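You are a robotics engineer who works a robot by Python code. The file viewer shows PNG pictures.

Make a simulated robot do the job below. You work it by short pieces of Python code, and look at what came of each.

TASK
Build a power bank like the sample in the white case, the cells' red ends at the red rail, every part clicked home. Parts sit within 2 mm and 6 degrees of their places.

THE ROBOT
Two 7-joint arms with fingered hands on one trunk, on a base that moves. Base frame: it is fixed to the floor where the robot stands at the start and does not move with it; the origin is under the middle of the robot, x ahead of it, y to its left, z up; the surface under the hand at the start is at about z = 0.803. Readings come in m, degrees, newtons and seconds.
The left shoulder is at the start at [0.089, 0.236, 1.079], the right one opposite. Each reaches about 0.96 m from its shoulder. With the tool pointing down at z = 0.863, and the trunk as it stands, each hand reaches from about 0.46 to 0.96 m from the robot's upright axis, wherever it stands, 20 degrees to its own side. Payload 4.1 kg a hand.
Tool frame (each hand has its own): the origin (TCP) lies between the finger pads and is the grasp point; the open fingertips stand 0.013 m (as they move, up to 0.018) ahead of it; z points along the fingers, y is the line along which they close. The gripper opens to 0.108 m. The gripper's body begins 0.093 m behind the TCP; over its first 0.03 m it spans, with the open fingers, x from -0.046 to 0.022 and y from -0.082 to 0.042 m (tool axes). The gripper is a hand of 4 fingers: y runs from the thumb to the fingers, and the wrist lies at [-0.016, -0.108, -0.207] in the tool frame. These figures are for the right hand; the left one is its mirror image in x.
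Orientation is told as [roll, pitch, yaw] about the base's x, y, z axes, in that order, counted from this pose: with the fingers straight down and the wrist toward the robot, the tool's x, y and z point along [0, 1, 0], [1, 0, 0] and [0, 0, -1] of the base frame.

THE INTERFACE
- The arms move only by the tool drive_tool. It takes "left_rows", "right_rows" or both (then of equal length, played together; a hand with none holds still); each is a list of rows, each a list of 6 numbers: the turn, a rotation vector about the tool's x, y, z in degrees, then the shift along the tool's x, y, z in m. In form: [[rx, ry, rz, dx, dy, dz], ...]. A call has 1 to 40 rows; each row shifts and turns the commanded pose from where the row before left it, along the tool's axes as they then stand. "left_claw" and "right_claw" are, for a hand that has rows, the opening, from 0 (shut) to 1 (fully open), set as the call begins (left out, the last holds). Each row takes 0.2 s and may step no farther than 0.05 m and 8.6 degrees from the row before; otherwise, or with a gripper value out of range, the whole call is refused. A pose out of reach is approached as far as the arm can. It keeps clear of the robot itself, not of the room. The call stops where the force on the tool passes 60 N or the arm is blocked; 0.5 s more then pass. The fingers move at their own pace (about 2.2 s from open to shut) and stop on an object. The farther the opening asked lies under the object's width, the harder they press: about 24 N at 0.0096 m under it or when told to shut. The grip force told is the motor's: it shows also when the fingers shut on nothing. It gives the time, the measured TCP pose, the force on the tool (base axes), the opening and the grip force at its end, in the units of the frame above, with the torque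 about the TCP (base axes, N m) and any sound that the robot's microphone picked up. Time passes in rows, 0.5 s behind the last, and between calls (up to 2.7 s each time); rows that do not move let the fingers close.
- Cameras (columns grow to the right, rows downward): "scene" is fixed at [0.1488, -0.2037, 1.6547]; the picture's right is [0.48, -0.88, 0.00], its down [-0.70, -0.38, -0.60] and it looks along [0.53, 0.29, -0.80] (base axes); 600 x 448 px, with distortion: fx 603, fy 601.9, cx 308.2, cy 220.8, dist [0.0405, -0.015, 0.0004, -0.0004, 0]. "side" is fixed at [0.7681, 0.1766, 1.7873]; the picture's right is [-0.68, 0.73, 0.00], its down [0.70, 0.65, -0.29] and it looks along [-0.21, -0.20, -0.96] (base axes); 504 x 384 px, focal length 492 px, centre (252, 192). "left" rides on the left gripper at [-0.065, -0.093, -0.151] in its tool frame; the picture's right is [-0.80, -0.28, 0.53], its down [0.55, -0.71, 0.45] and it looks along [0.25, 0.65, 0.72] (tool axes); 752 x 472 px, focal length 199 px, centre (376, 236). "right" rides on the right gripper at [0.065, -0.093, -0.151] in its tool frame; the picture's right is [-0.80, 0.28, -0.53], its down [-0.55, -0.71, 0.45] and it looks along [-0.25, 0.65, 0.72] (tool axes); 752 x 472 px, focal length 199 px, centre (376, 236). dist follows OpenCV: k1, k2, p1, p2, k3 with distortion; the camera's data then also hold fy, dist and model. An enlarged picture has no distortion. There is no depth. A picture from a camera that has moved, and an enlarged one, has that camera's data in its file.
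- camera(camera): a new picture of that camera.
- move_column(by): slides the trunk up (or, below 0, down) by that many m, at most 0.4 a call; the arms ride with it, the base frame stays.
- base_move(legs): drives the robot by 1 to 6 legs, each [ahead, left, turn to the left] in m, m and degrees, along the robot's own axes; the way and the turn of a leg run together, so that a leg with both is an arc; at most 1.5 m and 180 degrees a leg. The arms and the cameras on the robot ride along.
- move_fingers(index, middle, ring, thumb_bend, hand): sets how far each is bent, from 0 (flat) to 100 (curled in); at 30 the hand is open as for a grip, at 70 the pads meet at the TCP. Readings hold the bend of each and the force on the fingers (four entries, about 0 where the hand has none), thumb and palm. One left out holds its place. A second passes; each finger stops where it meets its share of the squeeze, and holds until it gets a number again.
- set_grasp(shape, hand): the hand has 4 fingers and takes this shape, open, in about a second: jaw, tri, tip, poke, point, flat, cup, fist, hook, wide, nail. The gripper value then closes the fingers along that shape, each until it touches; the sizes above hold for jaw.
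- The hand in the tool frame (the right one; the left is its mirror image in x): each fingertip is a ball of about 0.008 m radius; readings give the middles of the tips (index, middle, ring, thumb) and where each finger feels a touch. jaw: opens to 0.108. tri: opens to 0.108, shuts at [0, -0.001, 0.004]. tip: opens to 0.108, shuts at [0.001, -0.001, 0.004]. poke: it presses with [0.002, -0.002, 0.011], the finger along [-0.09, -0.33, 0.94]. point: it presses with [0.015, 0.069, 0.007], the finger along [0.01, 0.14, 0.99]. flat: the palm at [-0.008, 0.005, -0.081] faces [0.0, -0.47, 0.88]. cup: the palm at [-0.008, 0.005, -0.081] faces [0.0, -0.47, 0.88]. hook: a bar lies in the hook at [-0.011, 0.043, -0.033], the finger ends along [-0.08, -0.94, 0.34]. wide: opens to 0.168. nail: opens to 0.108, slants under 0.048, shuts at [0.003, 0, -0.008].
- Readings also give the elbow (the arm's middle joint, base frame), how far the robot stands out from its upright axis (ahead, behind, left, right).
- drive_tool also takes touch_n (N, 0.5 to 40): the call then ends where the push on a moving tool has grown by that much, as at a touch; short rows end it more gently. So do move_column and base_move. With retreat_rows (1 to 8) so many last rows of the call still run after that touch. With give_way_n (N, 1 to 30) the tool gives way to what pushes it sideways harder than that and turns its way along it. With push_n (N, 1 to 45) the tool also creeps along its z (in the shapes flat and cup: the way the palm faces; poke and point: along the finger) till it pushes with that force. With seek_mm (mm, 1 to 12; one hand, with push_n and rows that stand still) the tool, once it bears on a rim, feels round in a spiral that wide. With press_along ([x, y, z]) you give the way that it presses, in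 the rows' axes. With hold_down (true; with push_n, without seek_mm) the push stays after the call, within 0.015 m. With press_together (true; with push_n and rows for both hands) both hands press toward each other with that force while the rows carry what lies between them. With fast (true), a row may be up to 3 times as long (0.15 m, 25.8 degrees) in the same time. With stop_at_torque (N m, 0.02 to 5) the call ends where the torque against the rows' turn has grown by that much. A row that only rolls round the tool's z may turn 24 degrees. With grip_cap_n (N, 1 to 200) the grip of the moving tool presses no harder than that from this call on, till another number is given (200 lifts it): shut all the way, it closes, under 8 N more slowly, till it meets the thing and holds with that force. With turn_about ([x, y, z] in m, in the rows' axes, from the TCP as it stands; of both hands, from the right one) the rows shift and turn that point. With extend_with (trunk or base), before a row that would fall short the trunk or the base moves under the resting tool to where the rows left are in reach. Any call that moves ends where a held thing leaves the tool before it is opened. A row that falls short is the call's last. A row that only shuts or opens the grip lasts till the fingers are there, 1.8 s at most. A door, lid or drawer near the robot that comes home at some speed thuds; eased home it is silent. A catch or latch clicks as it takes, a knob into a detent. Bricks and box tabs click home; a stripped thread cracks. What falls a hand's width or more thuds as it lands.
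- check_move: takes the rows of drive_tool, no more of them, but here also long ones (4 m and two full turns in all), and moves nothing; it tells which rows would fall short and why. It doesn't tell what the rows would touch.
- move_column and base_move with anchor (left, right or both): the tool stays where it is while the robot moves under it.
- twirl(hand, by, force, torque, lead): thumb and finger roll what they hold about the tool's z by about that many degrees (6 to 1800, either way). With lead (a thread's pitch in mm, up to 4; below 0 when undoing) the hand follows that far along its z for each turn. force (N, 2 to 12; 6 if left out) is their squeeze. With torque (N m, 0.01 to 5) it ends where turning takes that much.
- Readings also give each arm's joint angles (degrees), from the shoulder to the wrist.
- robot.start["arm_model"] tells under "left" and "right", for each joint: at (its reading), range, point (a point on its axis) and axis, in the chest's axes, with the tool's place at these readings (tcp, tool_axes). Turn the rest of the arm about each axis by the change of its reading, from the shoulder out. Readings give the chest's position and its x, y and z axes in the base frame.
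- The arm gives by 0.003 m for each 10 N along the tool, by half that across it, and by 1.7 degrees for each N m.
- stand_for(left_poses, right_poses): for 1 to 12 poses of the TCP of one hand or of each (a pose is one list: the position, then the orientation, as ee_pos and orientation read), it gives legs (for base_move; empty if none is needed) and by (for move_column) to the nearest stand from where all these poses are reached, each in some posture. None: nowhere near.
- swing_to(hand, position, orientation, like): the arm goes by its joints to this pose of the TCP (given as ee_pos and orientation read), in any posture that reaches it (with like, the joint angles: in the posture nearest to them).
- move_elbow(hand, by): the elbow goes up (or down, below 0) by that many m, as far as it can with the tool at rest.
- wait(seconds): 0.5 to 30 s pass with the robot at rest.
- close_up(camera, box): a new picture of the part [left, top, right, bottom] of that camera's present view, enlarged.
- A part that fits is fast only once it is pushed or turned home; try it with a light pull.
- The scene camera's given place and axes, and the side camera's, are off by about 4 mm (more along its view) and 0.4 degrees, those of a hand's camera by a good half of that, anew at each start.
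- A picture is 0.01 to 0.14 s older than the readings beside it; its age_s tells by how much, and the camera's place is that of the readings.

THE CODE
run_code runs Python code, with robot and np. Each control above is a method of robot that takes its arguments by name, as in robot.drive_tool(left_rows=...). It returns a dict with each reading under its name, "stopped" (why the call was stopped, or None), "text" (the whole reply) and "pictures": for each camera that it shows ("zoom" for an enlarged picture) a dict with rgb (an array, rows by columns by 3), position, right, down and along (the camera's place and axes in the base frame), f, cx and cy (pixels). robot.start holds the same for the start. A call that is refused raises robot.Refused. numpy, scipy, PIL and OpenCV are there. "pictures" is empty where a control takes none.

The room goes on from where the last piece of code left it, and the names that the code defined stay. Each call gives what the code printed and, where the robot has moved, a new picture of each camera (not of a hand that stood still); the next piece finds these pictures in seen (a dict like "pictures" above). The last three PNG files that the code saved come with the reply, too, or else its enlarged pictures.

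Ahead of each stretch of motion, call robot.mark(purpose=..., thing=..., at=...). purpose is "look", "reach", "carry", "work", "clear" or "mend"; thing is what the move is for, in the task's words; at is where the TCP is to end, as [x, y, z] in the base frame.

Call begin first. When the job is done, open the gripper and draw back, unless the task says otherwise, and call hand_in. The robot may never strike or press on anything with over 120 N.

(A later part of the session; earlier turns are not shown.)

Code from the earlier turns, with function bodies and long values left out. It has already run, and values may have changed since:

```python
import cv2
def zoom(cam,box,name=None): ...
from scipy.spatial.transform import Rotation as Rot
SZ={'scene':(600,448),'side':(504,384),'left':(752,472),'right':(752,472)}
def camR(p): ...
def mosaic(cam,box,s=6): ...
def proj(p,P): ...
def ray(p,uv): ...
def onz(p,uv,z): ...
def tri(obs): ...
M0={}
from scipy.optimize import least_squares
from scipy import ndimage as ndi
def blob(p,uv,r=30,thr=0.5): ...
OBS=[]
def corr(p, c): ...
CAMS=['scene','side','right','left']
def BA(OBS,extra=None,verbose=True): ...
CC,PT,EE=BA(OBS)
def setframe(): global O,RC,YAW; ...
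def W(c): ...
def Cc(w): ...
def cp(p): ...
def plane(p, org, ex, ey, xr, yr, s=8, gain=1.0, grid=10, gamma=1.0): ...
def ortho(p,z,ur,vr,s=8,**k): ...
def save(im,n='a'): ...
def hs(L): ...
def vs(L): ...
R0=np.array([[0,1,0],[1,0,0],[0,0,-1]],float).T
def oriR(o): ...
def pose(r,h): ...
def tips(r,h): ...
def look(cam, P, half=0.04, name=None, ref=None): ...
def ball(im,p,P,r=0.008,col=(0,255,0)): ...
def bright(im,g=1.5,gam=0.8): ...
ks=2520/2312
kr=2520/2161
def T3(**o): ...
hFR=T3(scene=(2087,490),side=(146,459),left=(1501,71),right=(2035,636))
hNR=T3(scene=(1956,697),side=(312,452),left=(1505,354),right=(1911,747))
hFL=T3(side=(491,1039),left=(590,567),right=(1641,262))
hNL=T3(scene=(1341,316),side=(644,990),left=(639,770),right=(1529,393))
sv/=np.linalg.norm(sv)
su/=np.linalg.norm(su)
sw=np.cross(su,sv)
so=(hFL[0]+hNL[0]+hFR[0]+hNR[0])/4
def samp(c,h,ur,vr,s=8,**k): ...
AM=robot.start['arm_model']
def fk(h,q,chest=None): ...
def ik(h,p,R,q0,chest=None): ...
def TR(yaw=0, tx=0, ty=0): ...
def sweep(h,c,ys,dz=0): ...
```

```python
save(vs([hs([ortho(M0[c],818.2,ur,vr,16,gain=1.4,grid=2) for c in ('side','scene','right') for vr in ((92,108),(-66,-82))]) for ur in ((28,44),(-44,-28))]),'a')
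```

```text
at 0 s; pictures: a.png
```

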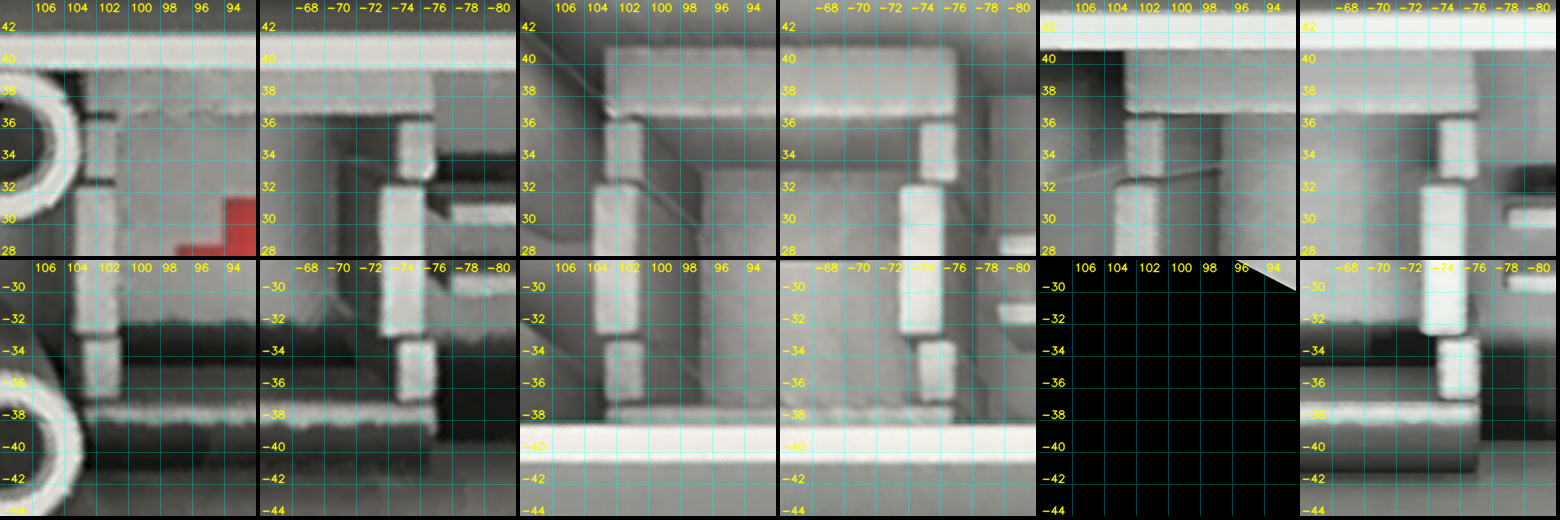

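```python
LAST={h:robot.start for h in('left','right')}
CMD={h:pose(robot.start,h) for h in('left','right')}
def rel(a,b):
    (p0,Ra),(p1,Rb)=a,b
    return list(np.degrees(Rot.from_matrix(Ra.T@Rb).as_rotvec()))+list(Ra.T@(p1-p0))
def torows(start,poses):
    rows=[];a=start
    for b in poses: rows.append([float(x) for x in rel(a,b)]); a=b
    return rows
def check(h,poses,start=None):
    r=robot.check_move(**{h+'_rows':torows(start or CMD[h],poses)}); return r['text']
def Pz(c,yaw=0,tx=0,ty=0): return (W(c),TR(yaw,tx,ty))
print(check('right',[Pz((215,-167,860),-18),Pz((215,-167,812),-18),Pz((215,-167,870),-18),Pz((0,-100,860)),Pz((0,-100,820)),Pz((97,-155,870)),Pz((97,-155,820)),Pz((97,-155,870)),Pz((35,-27,840)),Pz((-35,-27,870)),Pz((-35,-27,835))]))
print(check('left',[Pz((120,150,870)),Pz((120,150,820)),Pz((0,91,870)),Pz((0,91,835)),Pz((0,91,880),-90),Pz((0,91,870),-179),Pz((0,91,835),-179),Pz((120,207,870),-179),Pz((120,207,815),-179),Pz((60,150,880),-90),Pz((0,69,870),0),Pz((-37,109,835),0),Pz((-37,109,835),-45)]))
for nm,o in dict(colbase=dict(scene=(453,165),right=(590,22)),coltop=dict(side=(1497,1578)),tubetop=dict(side=(1735,1369),scene=(210,72))).items():
    if len(o)>1: print(nm,np.round(T3(**o)[0]))
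b=cp(dict(robot.start['pictures']['scene'],cam='scene'))
print(np.round(Cc(tri([(cp(M0['side']),(1497,1578)),(b,(233,93))])[0])))
```

```text
every row is in reach
right fingertips at the last pose, as now bent (base frame): [[0.529, -0.02, 0.831], [0.526, -0.039, 0.831], [0.522, -0.056, 0.835], [0.407, -0.009, 0.833]]
left hand would fall short: row 11, 12, 13 (row 11: joint 3, 5 at its end (1 is at the shoulder); short by 0.036 m and 34.0 degrees; another posture of the arm reaches the last pose; with extend_with the robot looks for a place from which the rows are in reach)
left fingertips at the last pose, as now bent (base frame): [[0.521, 0.063, 0.831], [0.538, 0.073, 0.831], [0.553, 0.082, 0.835], [0.469, 0.175, 0.833]]
colbase [185. 311. 801.]
tubetop [ 95. 310. 919.]
[186. 310. 989.]
at 0 s; pictures: scene, side
```

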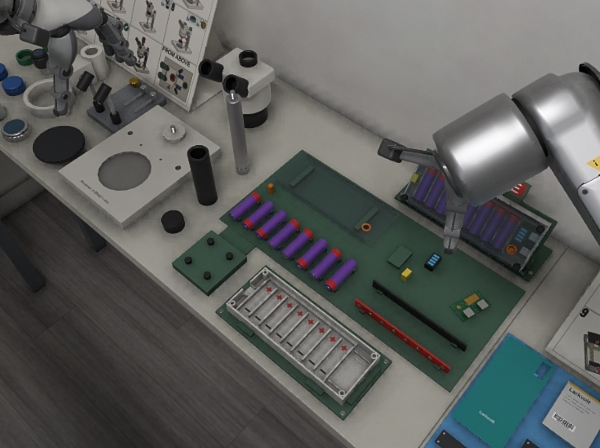

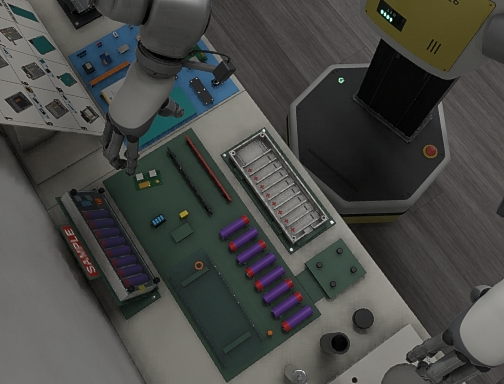

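```python
from scipy.spatial.transform import Slerp
def lerp(a,b,t):
    return (a[0]+(b[0]-a[0])*t, a[1]@Rot.from_rotvec(Rot.from_matrix(a[1].T@b[1]).as_rotvec()*t).as_matrix())
def dist(a,b): return np.linalg.norm(b[0]-a[0]),np.degrees(np.linalg.norm(Rot.from_matrix(a[1].T@b[1]).as_rotvec()))
def path(start,wps,v=0.035,w=7.5,acc=0.012,blend=0.02,nmin=1,vend=None):
    P=[start]+list(wps); D=[P[0]]
    def seg(a,b):
        d,an=dist(a,b); n=max(2,int(max(d/0.001,an/0.3))); return [lerp(a,b,t) for t in np.linspace(0,1,n+1)[1:]]
    cur=P[0]
    for i in range(1,len(P)-1):
        l0=max(dist(P[i-1],P[i])[0],1e-6); l1=max(dist(P[i],P[i+1])[0],1e-6)
        bl=blend[i-1] if isinstance(blend,(list,tuple)) else blend
        a=lerp(P[i],P[i-1],min(0.5,bl/l0)); b=lerp(P[i],P[i+1],min(0.5,bl/l1))
        D+=seg(cur,a); D+=[lerp(lerp(a,P[i],t),lerp(P[i],b,t),t) for t in np.linspace(0,1,31)[1:]]; cur=b
    D+=seg(cur,P[-1])
    ds=np.array([max(d,an/w*v,1e-9) for d,an in (dist(D[i],D[i+1]) for i in range(len(D)-1))]); s=np.r_[0,np.cumsum(ds)]
    sm=(s[1:]+s[:-1])/2; ae=acc if vend is None else vend
    vel=np.minimum(v,np.minimum(np.sqrt(2*acc*sm),np.sqrt(2*ae*(s[-1]-sm))))
    t=np.r_[0,np.cumsum(ds/vel)]; n=max(nmin,int(np.ceil(t[-1])))
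    out=[]
    for tt in np.linspace(0,t[-1],n+1)[1:]:
        i=min(np.searchsorted(t,tt)-1,len(ds)-1); out.append(lerp(D[i],D[i+1],min(1,(tt-t[i])/(t[i+1]-t[i]))))
    return out
def cpose(p,R):
    e=Rot.from_matrix(RC.T@R@R0.T).as_euler('zxy',degrees=True)
    return np.round(Cc(p),1),np.round(e,1)
def show(r,h):
    p,R=pose(r,h); c,e=cpose(p,R)
    snd=[l for l in r['text'].split('\n') if not l.startswith(('left_','right_','time','trunk','robot x','stands','chest'))]
    print(h,'t=%.1f'%r['time'],'tcp',c,'yaw,tx,ty',e,'meas-cmd',np.round((p-CMD[h][0])@RC*1000,1),'F',np.round(np.array(r[h+'_ft_force'])@RC,1),'w',r[h+'_width'],'g',r[h+'_grip_force'],'ff',r[h+'_finger forces'],'|',r['stopped'],snd)
PIC={}
def note(r,hands):
    for h in('left','right'): LAST[h]=r
    for k,v in (r.get('pictures') or {}).items(): PIC[k]=dict(v,cam=k)
    for h in hands: show(r,h)
    return r
def drive(h,poses,claw=None,**k):
    rows=torows(CMD[h],poses); kw={h+'_rows':rows}
    if claw is not None: kw[h+'_claw']=float(claw)
    r=robot.drive_tool(**kw,**k)
    CMD[h]=poses[-1]
    if r['stopped'] or 'push_n' in k: 
        note(r,[h]); CMD[h]=pose(r,h)
    else: note(r,[h])
    return r
def go(h,wps,claw=None,v=0.035,w=7.5,acc=0.012,blend=0.02,nmin=1,vend=None,**k):
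    ps=path(CMD[h],wps,v,w,acc,blend,nmin,vend)
    for i in range(0,len(ps),40):
        r=drive(h,ps[i:i+40],claw,**k)
        if r['stopped']: break
    return r
def hold(h,n=1,claw=None,**k): return drive(h,[CMD[h]]*n,claw,**k)
def mark(purpose,thing,c): robot.mark(purpose=purpose,thing=thing,at=[float(x) for x in W(c)])
def grasp(h,shape): return note(robot.set_grasp(shape=shape,hand=h),[h])
def look(cam,P,half=0.04,name=None):
    b=PIC.get(cam) or robot.start['pictures'][cam]
    uv=proj(b,P); d=(np.asarray(P)-b['position'])@np.array(b['along'])
    Wd,Hd=SZ[cam]; hh=max(half*b['f']/d,Hd/12); hw=hh*Wd/Hd
    hw=min(hw,Wd/2);hh=min(hh,Hd/2)
    cx=np.clip(uv[0],hw,Wd-hw); cy=np.clip(uv[1],hh,Hd-hh)
    p=robot.close_up(camera=cam,box=[float(cx-hw),float(cy-hh),float(cx+hw),float(cy+hh)])['pictures']['zoom']
    p=dict(p,cam=cam)
    if name: save(p['rgb'],name)
    return p
mark('reach','circuit board',(213.9,-172.7,855))
grasp('right','nail')
r=go('right',[Pz((213.9,-172.7,855),-18)],claw=0.44)
print(r['text'])
```

```text
right t=0.9 tcp [ 171.2 -118.9 1058.3] yaw,tx,ty [12.7 -0.1  0.2] meas-cmd [0.1 0.3 0.2] F [0.2 0.6 0.3] w 0.1001 g 0.1 ff [0.1, 0.0, 0.0, 0.1, 0.1, 0.1] | None []
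right t=4.0 tcp [ 213.5 -173.6  855.6] yaw,tx,ty [-17.7   0.1  -0.1] meas-cmd [-0.4 -0.9  0.6] F [-0.1 -0.1 -0.1] w 0.0482 g 0.0 ff [0.0, 0.0, 0.0, 0.0, 0.0, 0.0] | None ["right joints allow a turn about the tool's z of: [300.0, -60.0]"]
time: 4.0
left_ee_pos: [0.575, 0.3504, 1.1106]
left_orientation: [-0.1, 0.2, 0.1]
left_ft_force: [-0.3, 0.2, -0.1]
left_torque: [-0.02, 0.02, 0.01]
left_width: 0.1077
left_grip_force: 0.1
left_shape: jaw
left_bend: [30.0, 30.0, 30.0, 30.0]
left_finger forces: [0.1, 0.0, 0.0, 0.0, 0.1, 0.0]
left_fingertips: [[-0.0089, 0.0613, 0.0042], [0.0097, 0.0619, 0.0043], [0.0282, 0.0624, 0.0002], [0.0072, -0.0609, 0.0017]]
left_joint angles: [60.6, 76.8, -18.5, 122.5, 79.6, -100.9, 53.1]
left_elbow: [0.2818, 0.5716, 1.1118]
right_ee_pos: [0.6788, -0.2115, 0.8556]
right_orientation: [0.1, -0.1, -30.4]
right_ft_force: [-0.1, -0.1, -0.1]
right_torque: [-0.03, -0.03, -0.02]
right_width: 0.0482
right_grip_force: 0.0
right_shape: nail
right_bend: [58.0, 93.0, 95.0, 31.0]
right_finger forces: [0.0, 0.0, 0.0, 0.0, 0.0, 0.0]
right_fingertips: [[-0.0003, 0.0312, -0.0077], [-0.0102, -0.0041, -0.0513], [-0.0275, -0.0076, -0.0606], [-0.0016, -0.0323, -0.0085]]
right_joint angles: [70.1, 53.4, -56.2, 96.7, -131.3, 94.3, -98.2]
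right_elbow: [0.4013, -0.455, 1.0572]
right joints allow a turn about the tool's z of: [300.0, -60.0]
trunk travel left (down, up): [-0.575, 0.365]
robot x, y, heading: [0.0031, -0.0028, -0.2]
stands out: [0.743, 0.289, 0.649, 0.535]
chest position: [0.004, 0.001, 1.0725]
chest axes: [[1.0, 0.0, -0.0041], [0.0, 1.0, -0.0006], [0.0041, 0.0006, 1.0]]
at 4 s; pictures: scene, right, side
```

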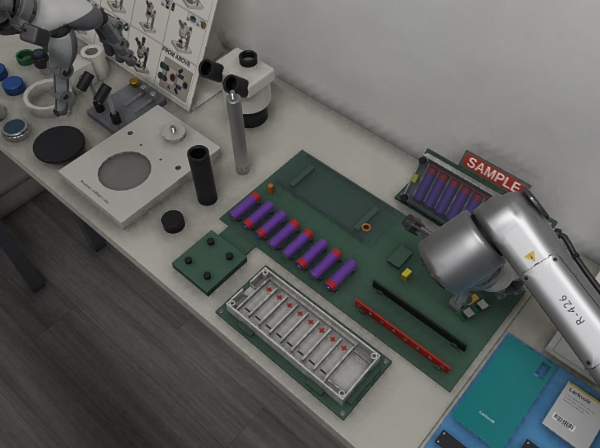

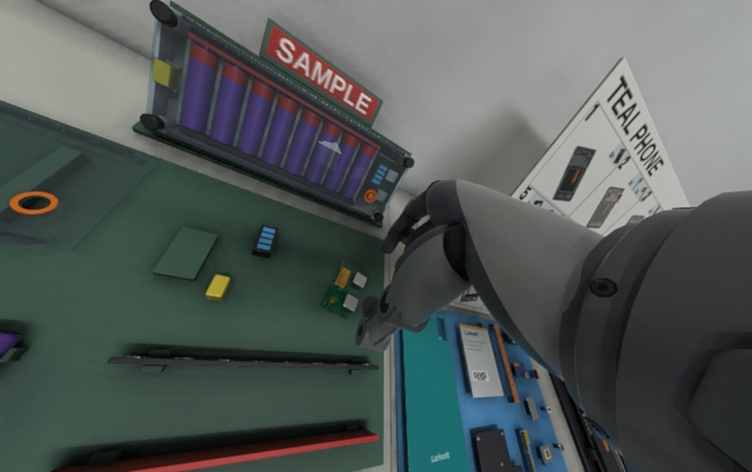

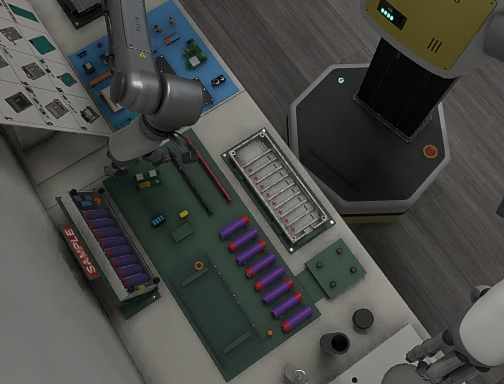

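```python
PIC['left']=dict(robot.camera(camera='left')['pictures']['left'],cam='left')
r=LAST['right'];T=tips(r,'right');L=[];Z1={}
for cam,P,hf in (('right',W((213,-172,835)),0.05),('left',W((213,-172,860)),0.04),('side',W((213,-172,850)),0.05),('scene',W((213,-172,840)),0.04)):
    p=look(cam,P,hf); Z1[cam]=p; im=bright(p['rgb'],1.8)
    for t in T[[0,3]]: ball(im,p,t)
    L.append(im)
save(vs([hs(L[:2]),hs(L[2:])]),'a')
print(np.round(Cc(T),1))
```

```text
[[ 243.1 -183.4  863.4]
 [ 206.4 -182.1  906.9]
 [ 197.8 -197.5  916.1]
 [ 182.3 -165.3  864. ]]
at 4 s; pictures: a.png
```

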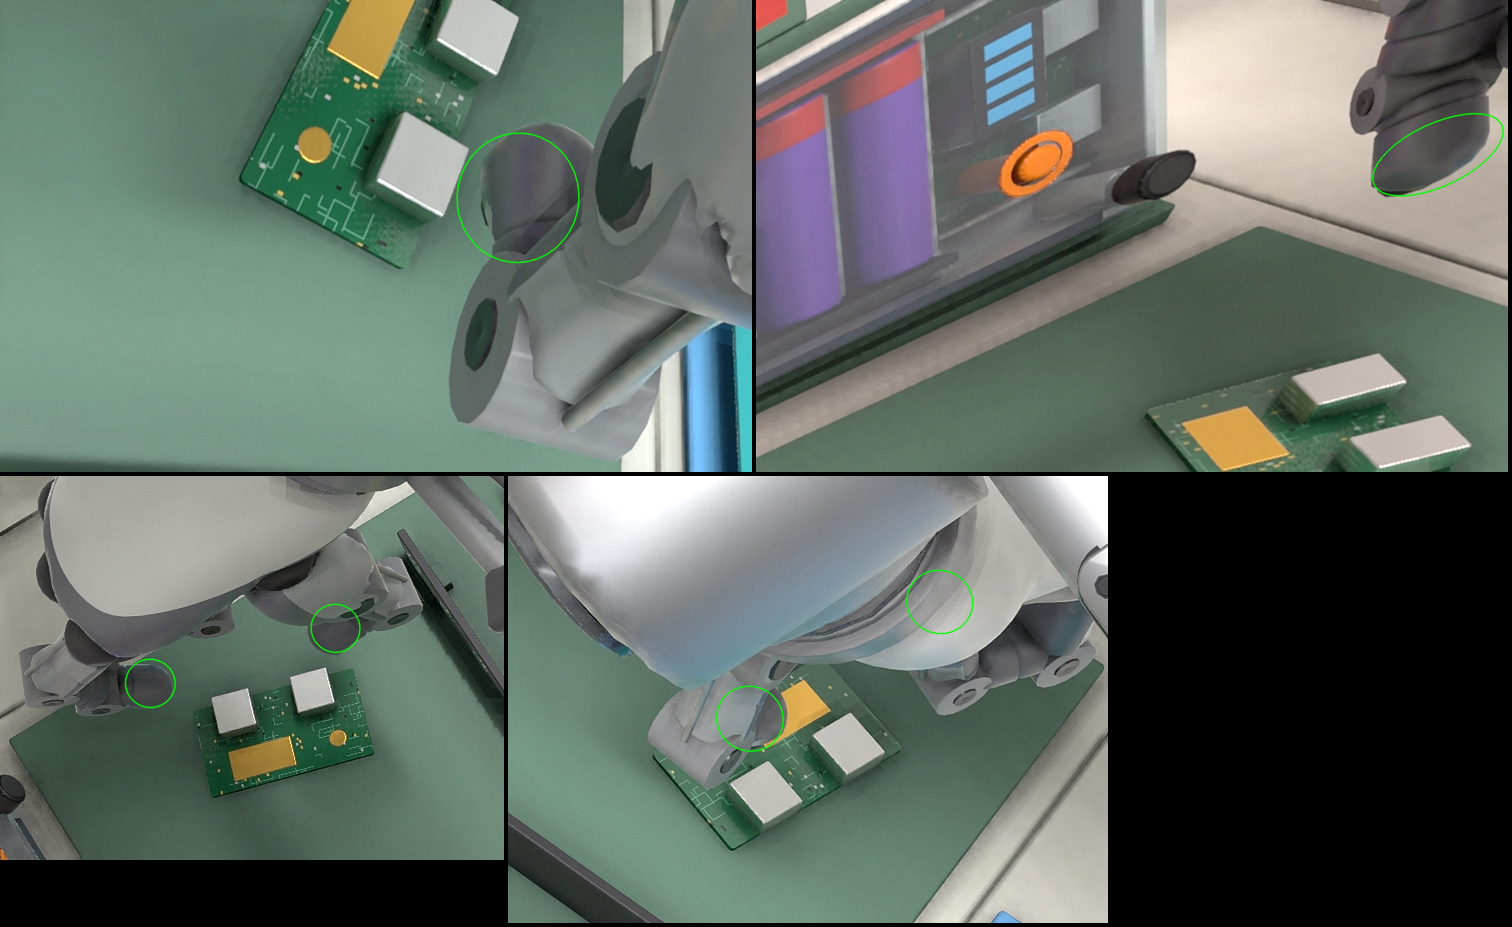

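```python
def toolplane(p,h,r,x,yr,zr,s=10,**k):
    P,R=pose(r,h); org=Cc(P+R[:,0]*x/1000); return plane(p,org,RC.T@R[:,1],RC.T@R[:,2],yr,zr,s,**k)
r=LAST['right'];T=tips(r,'right');L=[]
for cam,i in (('right',0),('right',3),('left',0),('scene',3),('side',0),('side',3)):
    p=look(cam,T[i],0.012); im=bright(p['rgb'],2.2)
    ball(im,p,T[i]); uv=proj(cp(p),T[i]).astype(int); hw={'right':130,'left':90,'scene':90,'side':80}[cam]
    im=np.pad(im,((hw,hw),(hw,hw),(0,0)))[uv[1]:uv[1]+2*hw,uv[0]:uv[0]+2*hw]
    L.append(cv2.resize(im,(450,450),interpolation=cv2.INTER_CUBIC))
save(vs([hs(L[:3]),hs(L[3:])]),'a')
```

```text
Traceback (most recent call last):
  File "code22", line 9, in <module>
    L.append(cv2.resize(im,(450,450),interpolation=cv2.INTER_CUBIC))
             ~~~~~~~~~~^^^^^^^^^^^^^^^^^^^^^^^^^^^^^^^^^^^^^^^^^^^^
cv2.error: OpenCV(4.12.0) /io/opencv/modules/imgproc/src/resize.cpp:4208: error: (-215:Assertion failed) !ssize.empty() in function 'resize'
at 4 s; pictures: 125_zoom.png
```

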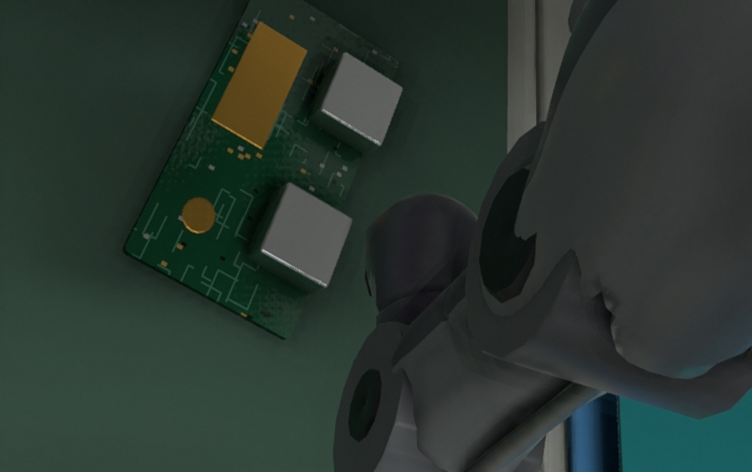

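```python
MOUNT={}
for h in('left','right'):
    p,R=pose(robot.start,h); b=robot.start['pictures'][h]
    MOUNT[h]=(R.T@(b['position']-p),camR(b)@R)
def campose(cam):
    b=dict(robot.start['pictures'][cam])
    if cam in MOUNT:
        p,R=pose(LAST[cam],cam); b['position']=p+R@MOUNT[cam][0]; b['right'],b['down'],b['along']=MOUNT[cam][1]@R.T
    return b
def look(cam,P,half=0.04,name=None):
    b=campose(cam)
    uv=proj(b,P); d=(np.asarray(P)-b['position'])@np.array(b['along'])
    Wd,Hd=SZ[cam]; hh=min(max(half*b['f']/d,Hd/12),Hd/2); hw=hh*Wd/Hd
    cx=np.clip(uv[0],hw,Wd-hw); cy=np.clip(uv[1],hh,Hd-hh)
    p=robot.close_up(camera=cam,box=[float(cx-hw),float(cy-hh),float(cx+hw),float(cy+hh)])['pictures']['zoom']
    p=dict(p,cam=cam)
    if name: save(p['rgb'],name)
    return p
def crop(im,uv,hw,size=450):
    k=size/(2*hw); M=np.array([[k,0,size/2-k*uv[0]],[0,k,size/2-k*uv[1]]]); return cv2.warpAffine(im,M,(size,size),flags=cv2.INTER_CUBIC)
r=LAST['right'];T=tips(r,'right');L=[]
for cam,i in (('right',0),('left',0),('scene',3),('side',0)):
    p=look(cam,T[i],0.012); im=bright(p['rgb'],2.2)
    ball(im,p,T[i]); L.append(crop(im,proj(cp(p),T[i]),{'right':130,'left':90,'scene':90,'side':80}[cam],400))
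save(hs(L),'a')
```

```text
at 4 s; pictures: a.png
```

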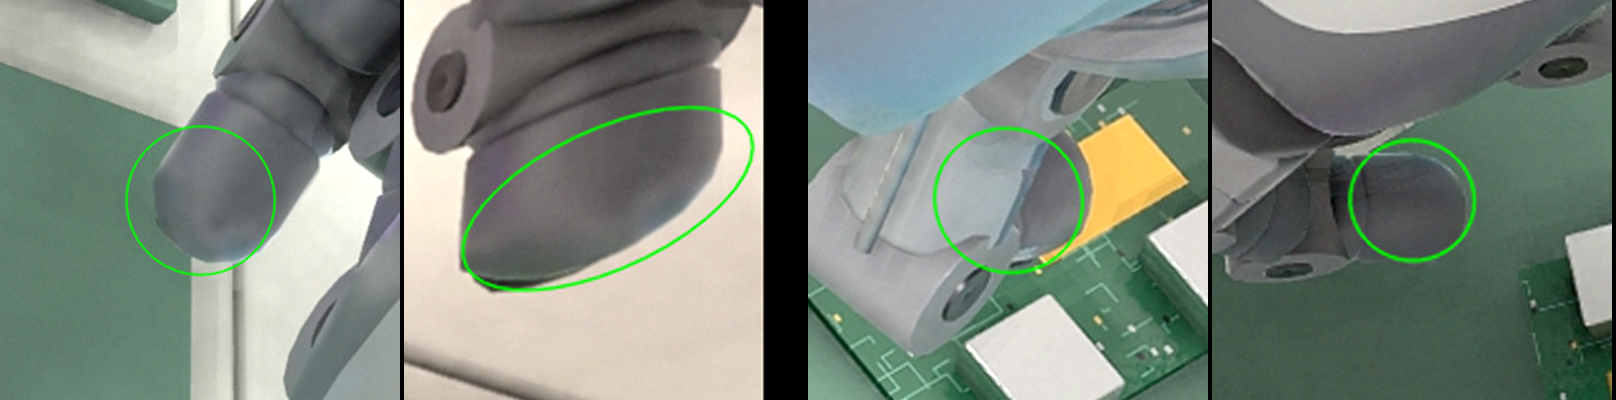

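```python
def centroid(p,X,R=8,kind='blob',s=10):
    c=Cc(X); im=ortho(p,c[2],(c[0]-R,c[0]+R),(c[1]-R,c[1]+R),s,grid=0).astype(np.float32); im=cv2.GaussianBlur(im,(0,0),1.0); n=im.shape[0]//2
    if kind=='ring':
        m=(im[...,0]-im[...,2])>0.5*np.percentile(im[...,0]-im[...,2],95); m=ndi.binary_fill_holes(m)
    elif kind=='red':
        a=(im[...,0]-im[...,1])/(im.sum(2)+1); m=a>0.5*np.percentile(a,97)
    else:
        c0=np.median(im[n-4:n+5,n-4:n+5].reshape(-1,3),0); d=np.linalg.norm(im-c0,axis=2)
        m=d<0.5*np.median(np.concatenate([d[0],d[-1],d[:,0],d[:,-1]]))
    lab,_=ndi.label(m); l=lab[n,n]
    if l==0: return None,0
    ys,xs=np.nonzero(lab==l)
    if ys.min()==0 or xs.min()==0 or ys.max()==im.shape[0]-1 or xs.max()==im.shape[1]-1: return None,0
    return np.array([c[0]+R-ys.mean()/s,c[1]+R-xs.mean()/s,c[2]]),len(xs)/s/s
FK={'p':(8,'red',42,50),'n':(8,'blob',22,31),'d':(6,'blob',24,34),'gc':(6,'blob',24,33),'gr':(16,'blob',220,260),'ring':(11,'ring',190,215),'sL':(5,'blob',22,34)}
def observe(cam,names,add=True,quiet=False):
    V=None; out=[]
    for n in names:
        b=campose(cam); uv=proj(b,PT[n]); Wd,Hd=SZ[cam]
        if not(6<uv[0]<Wd-6 and 6<uv[1]<Hd-6) or (PT[n]-b['position'])@b['along']<0: continue
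        R,kind,a0,a1=FK.get(n) or FK[n[0]]
        p=look(cam,PT[n],R*0.0016)
        c,a=centroid(p,PT[n],R,kind)
        if c is None or not a0<a<a1: out.append((n,'x',round(a))); continue
        if V is None: V=dict(position=p['position'],right=p['right'],down=p['down'],along=p['along'],f=b['f']*6,cx=0.,cy=0.,cam=cam)
        if add: OBS.append((V,n,proj(cp(V),W(c)),0.6))
        out.append((n,np.round((c-Cc(PT[n]))[:2],2).tolist(),round(a)))
    if not quiet: print(out)
    return V,out
observe('right',['gc','gr','ring','sL'])
CC,PT,EE=BA(OBS); setframe()
for n in ('gc','gr','ring','bFL','bNR','mFR'): print(n,np.round(Cc(PT[n]),1))
print(O,YAW)
```

```text
[('gc', 'x', 0), ('gr', [0.28, -3.39], 246), ('ring', [0.34, -2.75], 202), ('sL', 'x', 0)]
scene [0.04 0.11 0.26] [-2.3  1.9  1.9]
side [ 0.23 -0.03  0.  ] [ 2.1 -2.4 -0.2]
right [-0.04  0.01 -0.1 ] [ 0.1  2.3 -1. ]
left [-0.08  0.18  0.13] [ 0.4 -0.  -5. ]
scene 31 rms 0.26 max 1.0 E [0. 0. 0.] [-0.  0.  0.]
side 32 rms 0.44 max 2.2 E [ 0. -0.  0.] [ 0. -0. -0.]
right 29 rms 0.28 max 1.2 E [-0.01  0.04 -0.01] [0.25 0.05 0.08]
left 16 rms 0.44 max 1.6 E [-0.01  0.02  0.01] [ 0.01 -0.   -0.04]
right 2 rms 0.07 max 0.1 E [ 0.   -0.04  0.  ] [-0.25  0.   -0.09]
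gc [ 200.1 -154.2  807.5]
gr [ 225.6 -162.5  807.5]
ring [221.5  46.8 818.8]
bFL [ 37.  108.7 831.5]
bNR [ -36.8 -108.6  831.5]
mFR [ 295.9 -219.3  804.9]
[0.50493677 0.00379767 0.        ] -12.746215215401671
at 4 s; pictures: 131_zoom.png, 132_zoom.png, 133_zoom.png
```

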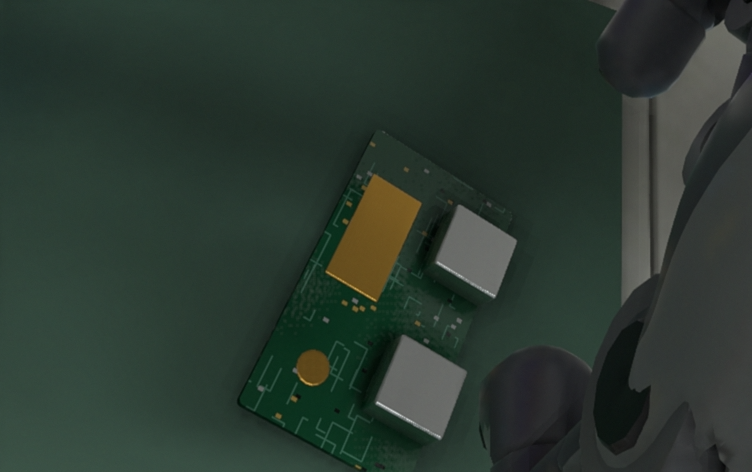

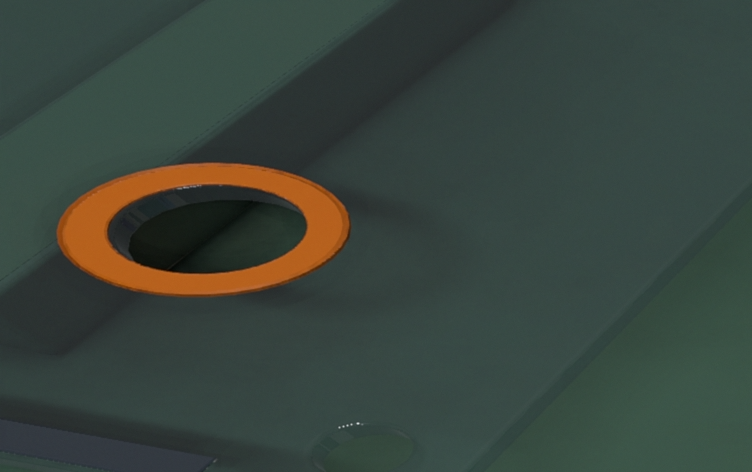

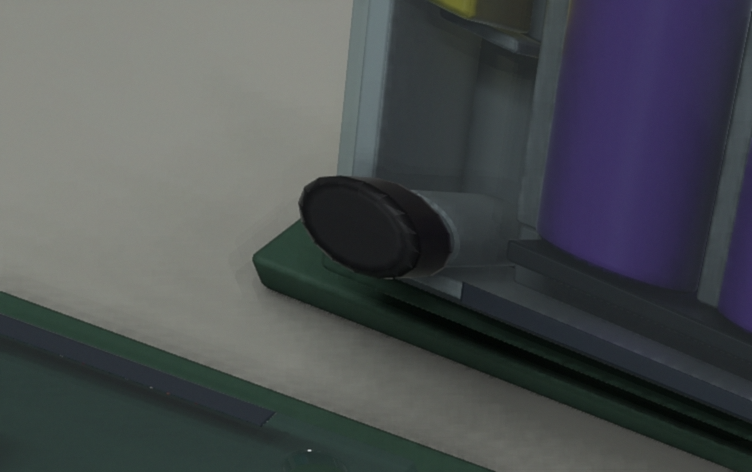

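```python
def setframe():
    global O,YAW,RC
    O=np.mean([PT[n] for n in('bFL','bFR','bNL','bNR')],0); O[2]-=0.8288
    v=(PT['p0']-PT['p7']+PT['n0']-PT['n7']+PT['bFL']-PT['bFR']+PT['bNL']-PT['bNR'])
    YAW=-np.degrees(np.arctan2(v[0],v[1])); RC=Rot.from_euler('z',YAW,degrees=True).as_matrix()
setframe()
OBS=[o for o in OBS if any(o[0] is M0[c] for c in M0)]
# more marks: the ports' tops and the yellow part's top
FK.update({'tA':(11,'blob',150,200),'tB':(11,'blob',150,200)})
PT['tA']=W((225.7,-181.3,811.2)); PT['tB']=W((199.3,-172.8,811.2))
EXTRA=[lambda C,X:np.array([(np.linalg.norm(X['p0']-X['p7'])-0.1547)/0.00015,(np.linalg.norm(X['bFL']-X['bFR'])-0.218)/0.00015,(np.linalg.norm(X['bNL']-X['bNR'])-0.218)/0.00015])]
def extra(C,X): return np.concatenate([f(C,X) for f in EXTRA])
def solve(v=True):
    global CC,PT,EE
    CC,P2,EE=BA(OBS,extra,v); PT.update(P2); setframe(); print('O',np.round(O*1000,2),'yaw',round(YAW,3))
observe('right',['gc','gr','ring'])
solve()
r=LAST['right'];T=tips(r,'right');L=[]
for cam,i in (('right',0),('right',3),('left',0),('scene',3),('side',0),('side',3)):
    p=look(cam,T[i],0.012); im=bright(p['rgb'],2.2)
    ball(im,p,T[i],0.0075); L.append(crop(im,proj(cp(p),T[i]),{'right':130,'left':90,'scene':90,'side':80}[cam],300))
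save(hs(L),'a')
```

```text
[('gc', [-0.03, -0.4], 28), ('gr', [0.12, -0.48], 243), ('ring', [0.14, -0.38], 201)]
scene [0.04 0.1  0.27] [-2.4  2.2  0.7]
side [ 0.23 -0.03  0.01] [ 2.2 -2.  -1.4]
right [-0.05  0.   -0.11] [-0.   2.3 -0.6]
left [-0.08  0.19  0.14] [-0.2  0.5 -4.8]
scene 31 rms 0.29 max 1.1 E [0. 0. 0.] [-0.  0.  0.]
side 32 rms 0.44 max 2.2 E [ 0. -0.  0.] [ 0. -0. -0.]
right 29 rms 0.28 max 1.2 E [-0.01  0.04 -0.01] [ 0.33  0.05 -0.02]
left 16 rms 0.44 max 1.5 E [-0.01  0.02  0.01] [-0.01  0.01 -0.04]
right 3 rms 0.16 max 0.2 E [ 0.   -0.04 -0.  ] [-0.33  0.01  0.01]
O [504.89   3.99   1.71] yaw -12.75
at 4 s; pictures: a.png
```

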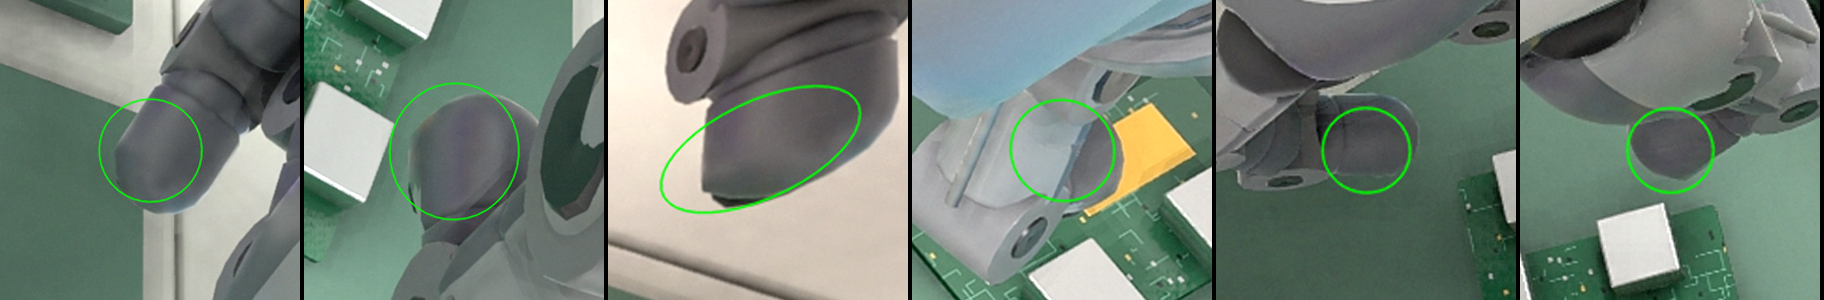

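```python
TIPOBS=[]
for cam,i,c in (('right',0,(163,166)),('right',3,(168,155)),('scene',3,(165,165)),('side',0,(160,136)),('side',3,(150,138))):
    p=look(cam,T[i],0.012); hw={'right':130,'left':90,'scene':90,'side':80}[cam]
    uv=proj(cp(p),T[i])+(np.array(c)-150)*(2*hw/300); d=np.linalg.norm(T[i]-p['position'])
    TIPOBS.append(({k:v for k,v in p.items() if k!='rgb'},T[i],uv,p['f']*0.0009/d))
C1={'scene':np.r_[np.radians([0.07,0.06,0.19]),-0.0008,0.0008,0.0038],'right':np.r_[np.radians([0.04,0.01,-0.12]),0.0002,0.0004,0.0026]}
for cam,h,i,off in (('right','right',1,(0,0)),('right','right',3,(0,0)),('scene','left',3,(0,-1)),('scene','left',1,(-2,-2))):
    P=tips(robot.start,h)[i]; p={k:v for k,v in M0[cam].items() if k!='rgb'}; d=np.linalg.norm(P-p['position'])
    TIPOBS.append((p,P,proj(corr(p,C1[cam]),P)+off,p['f']*0.0007/d))
def tipres(C,X): return np.concatenate([(proj(corr(p,C[CAMS.index(p['cam'])]),P)-uv)/s for p,P,uv,s in TIPOBS])
EXTRA.append(tipres)
solve()
print(np.round(tipres(np.array([CC[c] for c in CAMS]),None),1))
for n in ('gc','gr','ring','bFL','bNR','mFR'): print(n,np.round(Cc(PT[n]),1))
show(LAST['right'],'right')
save(np.zeros((8,8,3),np.uint8),'a')
```

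```text
scene [0.05 0.14 0.25] [-2.3  1.   3.4]
side [ 0.17 -0.08  0.03] [ 1.7 -0.7 -0.7]
right [-0.02  0.01 -0.12] [-0.8  0.6  1.4]
left [-0.04  0.18  0.12] [-0.5 -0.2 -2.2]
scene 31 rms 0.3 max 1.2 E [-0.  0. -0.] [ 0.  0. -0.]
side 32 rms 0.43 max 2.1 E [ 0. -0. -0.] [-0. -0. -0.]
right 29 rms 0.29 max 1.1 E [-0.02  0.08 -0.02] [0.48 0.16 0.08]
left 16 rms 0.45 max 1.5 E [-0.    0.02  0.01] [-0.01 -0.   -0.02]
right 3 rms 0.14 max 0.2 E [-0.   -0.1   0.01] [-0.82  0.03 -0.14]
O [507.42   4.49   0.56] yaw -12.755
[-1.2 -0.5 -1.7  2.3 -2.7 -0.7 -0.7  0.2  1.4 -0.2  1.2 -0.6  1.8 -1.8
  0.3  0.1  0.7  0.3]
gc [ 200.5 -154.5  804.9]
gr [ 226.1 -162.8  805. ]
ring [222.   46.9 816.2]
bFL [ 37.  109.  828.8]
bNR [ -36.9 -109.   828.8]
mFR [ 296.5 -219.8  802.3]
right t=4.0 tcp [ 214.8 -172.8  855. ] yaw,tx,ty [-17.6   0.1  -0.1] meas-cmd [-0.4 -0.9  0.6] F [-0.1 -0.1 -0.1] w 0.0482 g 0.0 ff [0.0, 0.0, 0.0, 0.0, 0.0, 0.0] | None ["right joints allow a turn about the tool's z of: [300.0, -60.0]"]
at 4 s; pictures: a.png
```

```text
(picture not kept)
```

```python
mark('reach','circuit board',(214.7,-172.0,806))
r=go('right',[Pz((214.7,-172.0,813),-18)],claw=0.412,v=0.02,acc=0.008)
r=go('right',[Pz((214.7,-172.0,803),-18)],v=0.001,acc=0.01,touch_n=2)
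print(r['right_fingertips'])
def views(P,cams,half=0.035,h=None,gain=1.8,size=450,idx=(0,3),name='a'):
    L=[];out={}
    for cam in cams:
        p=look(cam,P,half); out[cam]=p; im=bright(p['rgb'],gain)
        if h:
            for t in tips(LAST[h],h)[list(idx)]: ball(im,p,t,0.0075)
        q=cp(p); d=(P-q['position'])@q['along']
        L.append(crop(im,proj(q,P),half*p['f']/d,size))
    if name: save(hs(L),name)
    return out
V=views(W((213.4,-174.2,810)),['right','side','scene'],0.04,'right',size=500)
```

```text
right t=5.5 tcp [ 214.2 -173.5  813.5] yaw,tx,ty [-18.    0.    0.1] meas-cmd [-0.5 -1.5  0.5] F [-0.2  0.1 -0.3] w 0.0462 g 0.0 ff [0.0, 0.0, 0.0, 0.0, 0.1, 0.0] | None ["right joints allow a turn about the tool's z of: [290.0, -60.0]"]
right t=8.2 tcp [ 214.7 -173.3  805.2] yaw,tx,ty [-18.1  -0.   -0.1] meas-cmd [ 0.  -1.3  2.2] F [ 0.3 -0.7  2.5] w 0.0446 g 0.0 ff [1.7, 0.0, 0.1, 0.0, 0.0, 0.0] | stopped in row 10 (right hand): the force on the tool changed by as much as was asked; the commanded pose now lies on the row's line, as far along as the tool got ["right joints allow a turn about the tool's z of: [290.0, -60.0]", "stopped in row 10 (right hand): the force on the tool changed by as much as was asked; the commanded pose now lies on the row's line, as far along as the tool got"]
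[[0.0, 0.0306, -0.0084], [-0.009, -0.0034, -0.0501], [-0.0275, -0.0076, -0.0606], [-0.0011, -0.0304, -0.0085]]
at 8 s; pictures: scene, right, side, a.png
```

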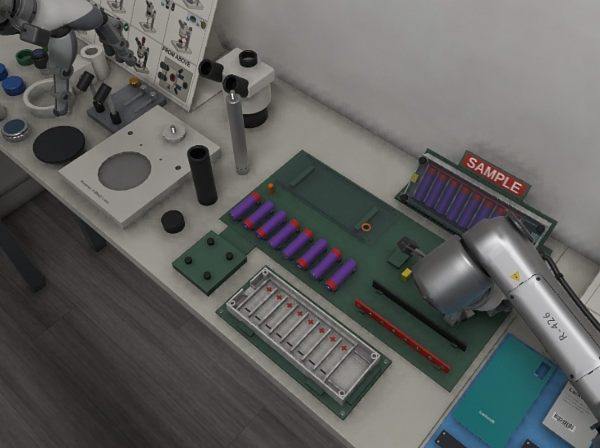

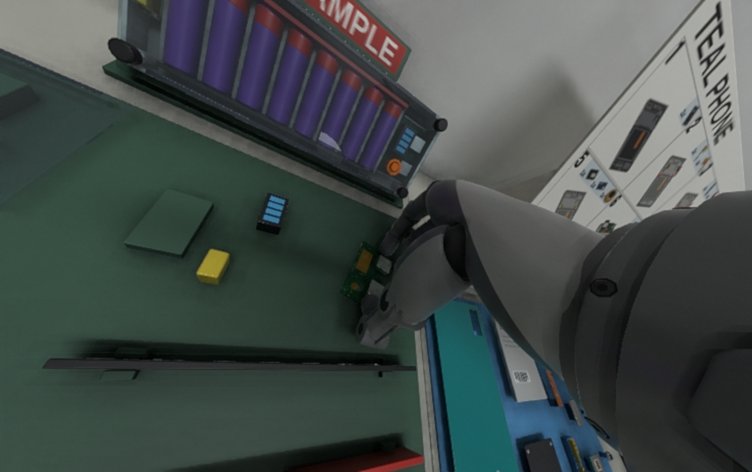

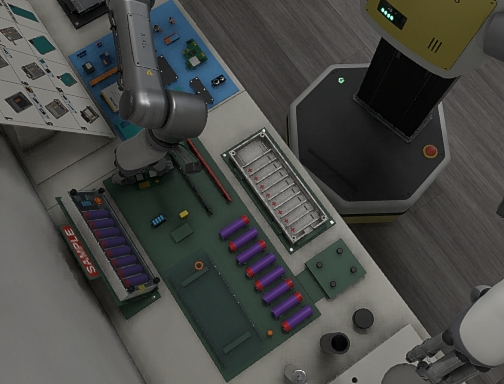

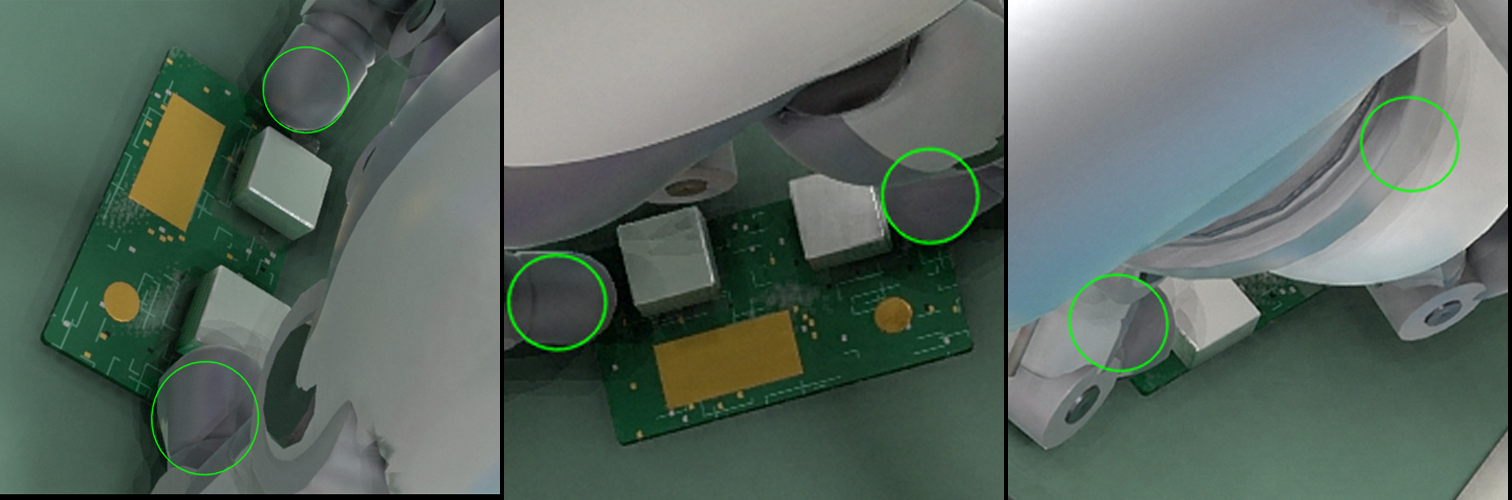

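```python
observe('right',['gc','gr','ring'])
def sync(h): CMD[h]=pose(LAST[h],h)
def off(h,d,base=None):
    b=base or CMD[h]; return (b[0]+RC@np.array(d,float)/1000,b[1])
sync('right')
r=drive('right',[off('right',(0,0,0.6))]*5,claw=0.0,grip_cap_n=7)
print(r['right_fingertips'])
V=views(W((213.4,-174.2,810)),['right','side'],0.04,'right',size=500)
```

```text
[('gc', [2.06, -0.27], 29), ('gr', [2.19, -0.17], 248)]
right t=9.7 tcp [ 213.9 -173.   807. ] yaw,tx,ty [-18.1   0.    0. ] meas-cmd [-0.9  0.2  1.2] F [-0.4  0.4  1.4] w 0.0363 g 5.4 ff [3.4, 0.0, 0.0, 0.1, 3.5, 0.0] | None ["right joints allow a turn about the tool's z of: [290.0, -60.0]"]
[[0.0011, 0.0243, -0.0077], [-0.0084, -0.0036, -0.0578], [-0.0265, -0.0068, -0.0678], [-0.001, -0.0274, -0.009]]
at 10 s; pictures: scene, right, side, a.png
```

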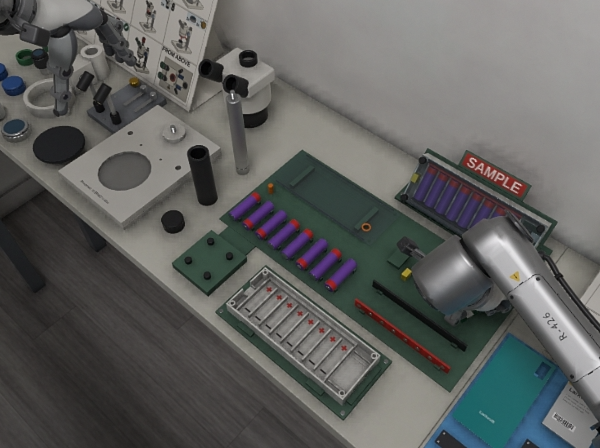

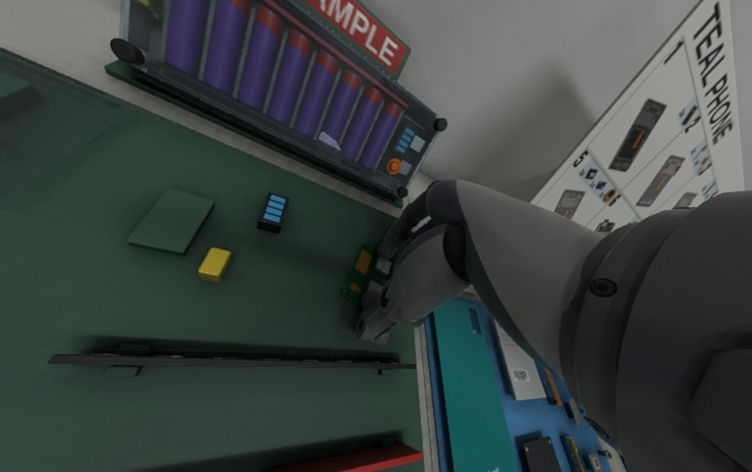

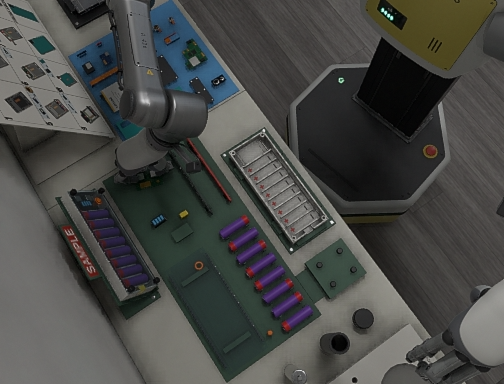

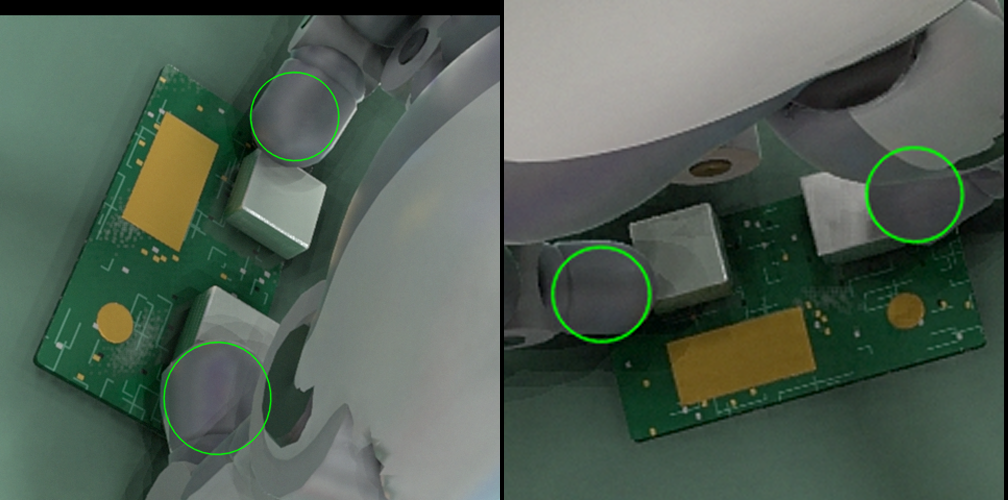

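```python
OBS=[o for o in OBS if o[0] is not OBS[-1][0]]
for c in ('right','side'): observe(c,['gc','gr'],add=False)
mark('carry','circuit board',(214,-173,850))
r=go('right',[off('right',(0,0,40))],v=0.008,acc=0.004)
print(r['right_fingertips'])
V=views(W((213.4,-174.2,850)),['right','side','left'],0.04,'right',size=500)
```

```text
[('gc', [-1.52, 0.51], 28), ('gr', [-1.58, 0.85], 242)]
[('gc', [-1.93, 0.65], 28), ('gr', [-1.93, 0.9], 240)]
right t=11.6 tcp [ 214.  -173.8  845.2] yaw,tx,ty [-18.1   0.    0. ] meas-cmd [-0.7 -0.6 -0.6] F [-0.6  0.6 -1. ] w 0.0335 g 6.1 ff [5.5, 0.1, 0.0, 0.0, 5.3, 0.1] | None ["right joints allow a turn about the tool's z of: [290.0, -60.0]"]
[[0.0011, 0.0243, -0.0077], [-0.0085, -0.0028, -0.0617], [-0.0273, -0.0052, -0.0701], [-0.0006, -0.0259, -0.0092]]
at 12 s; pictures: scene, right, side, a.png
```

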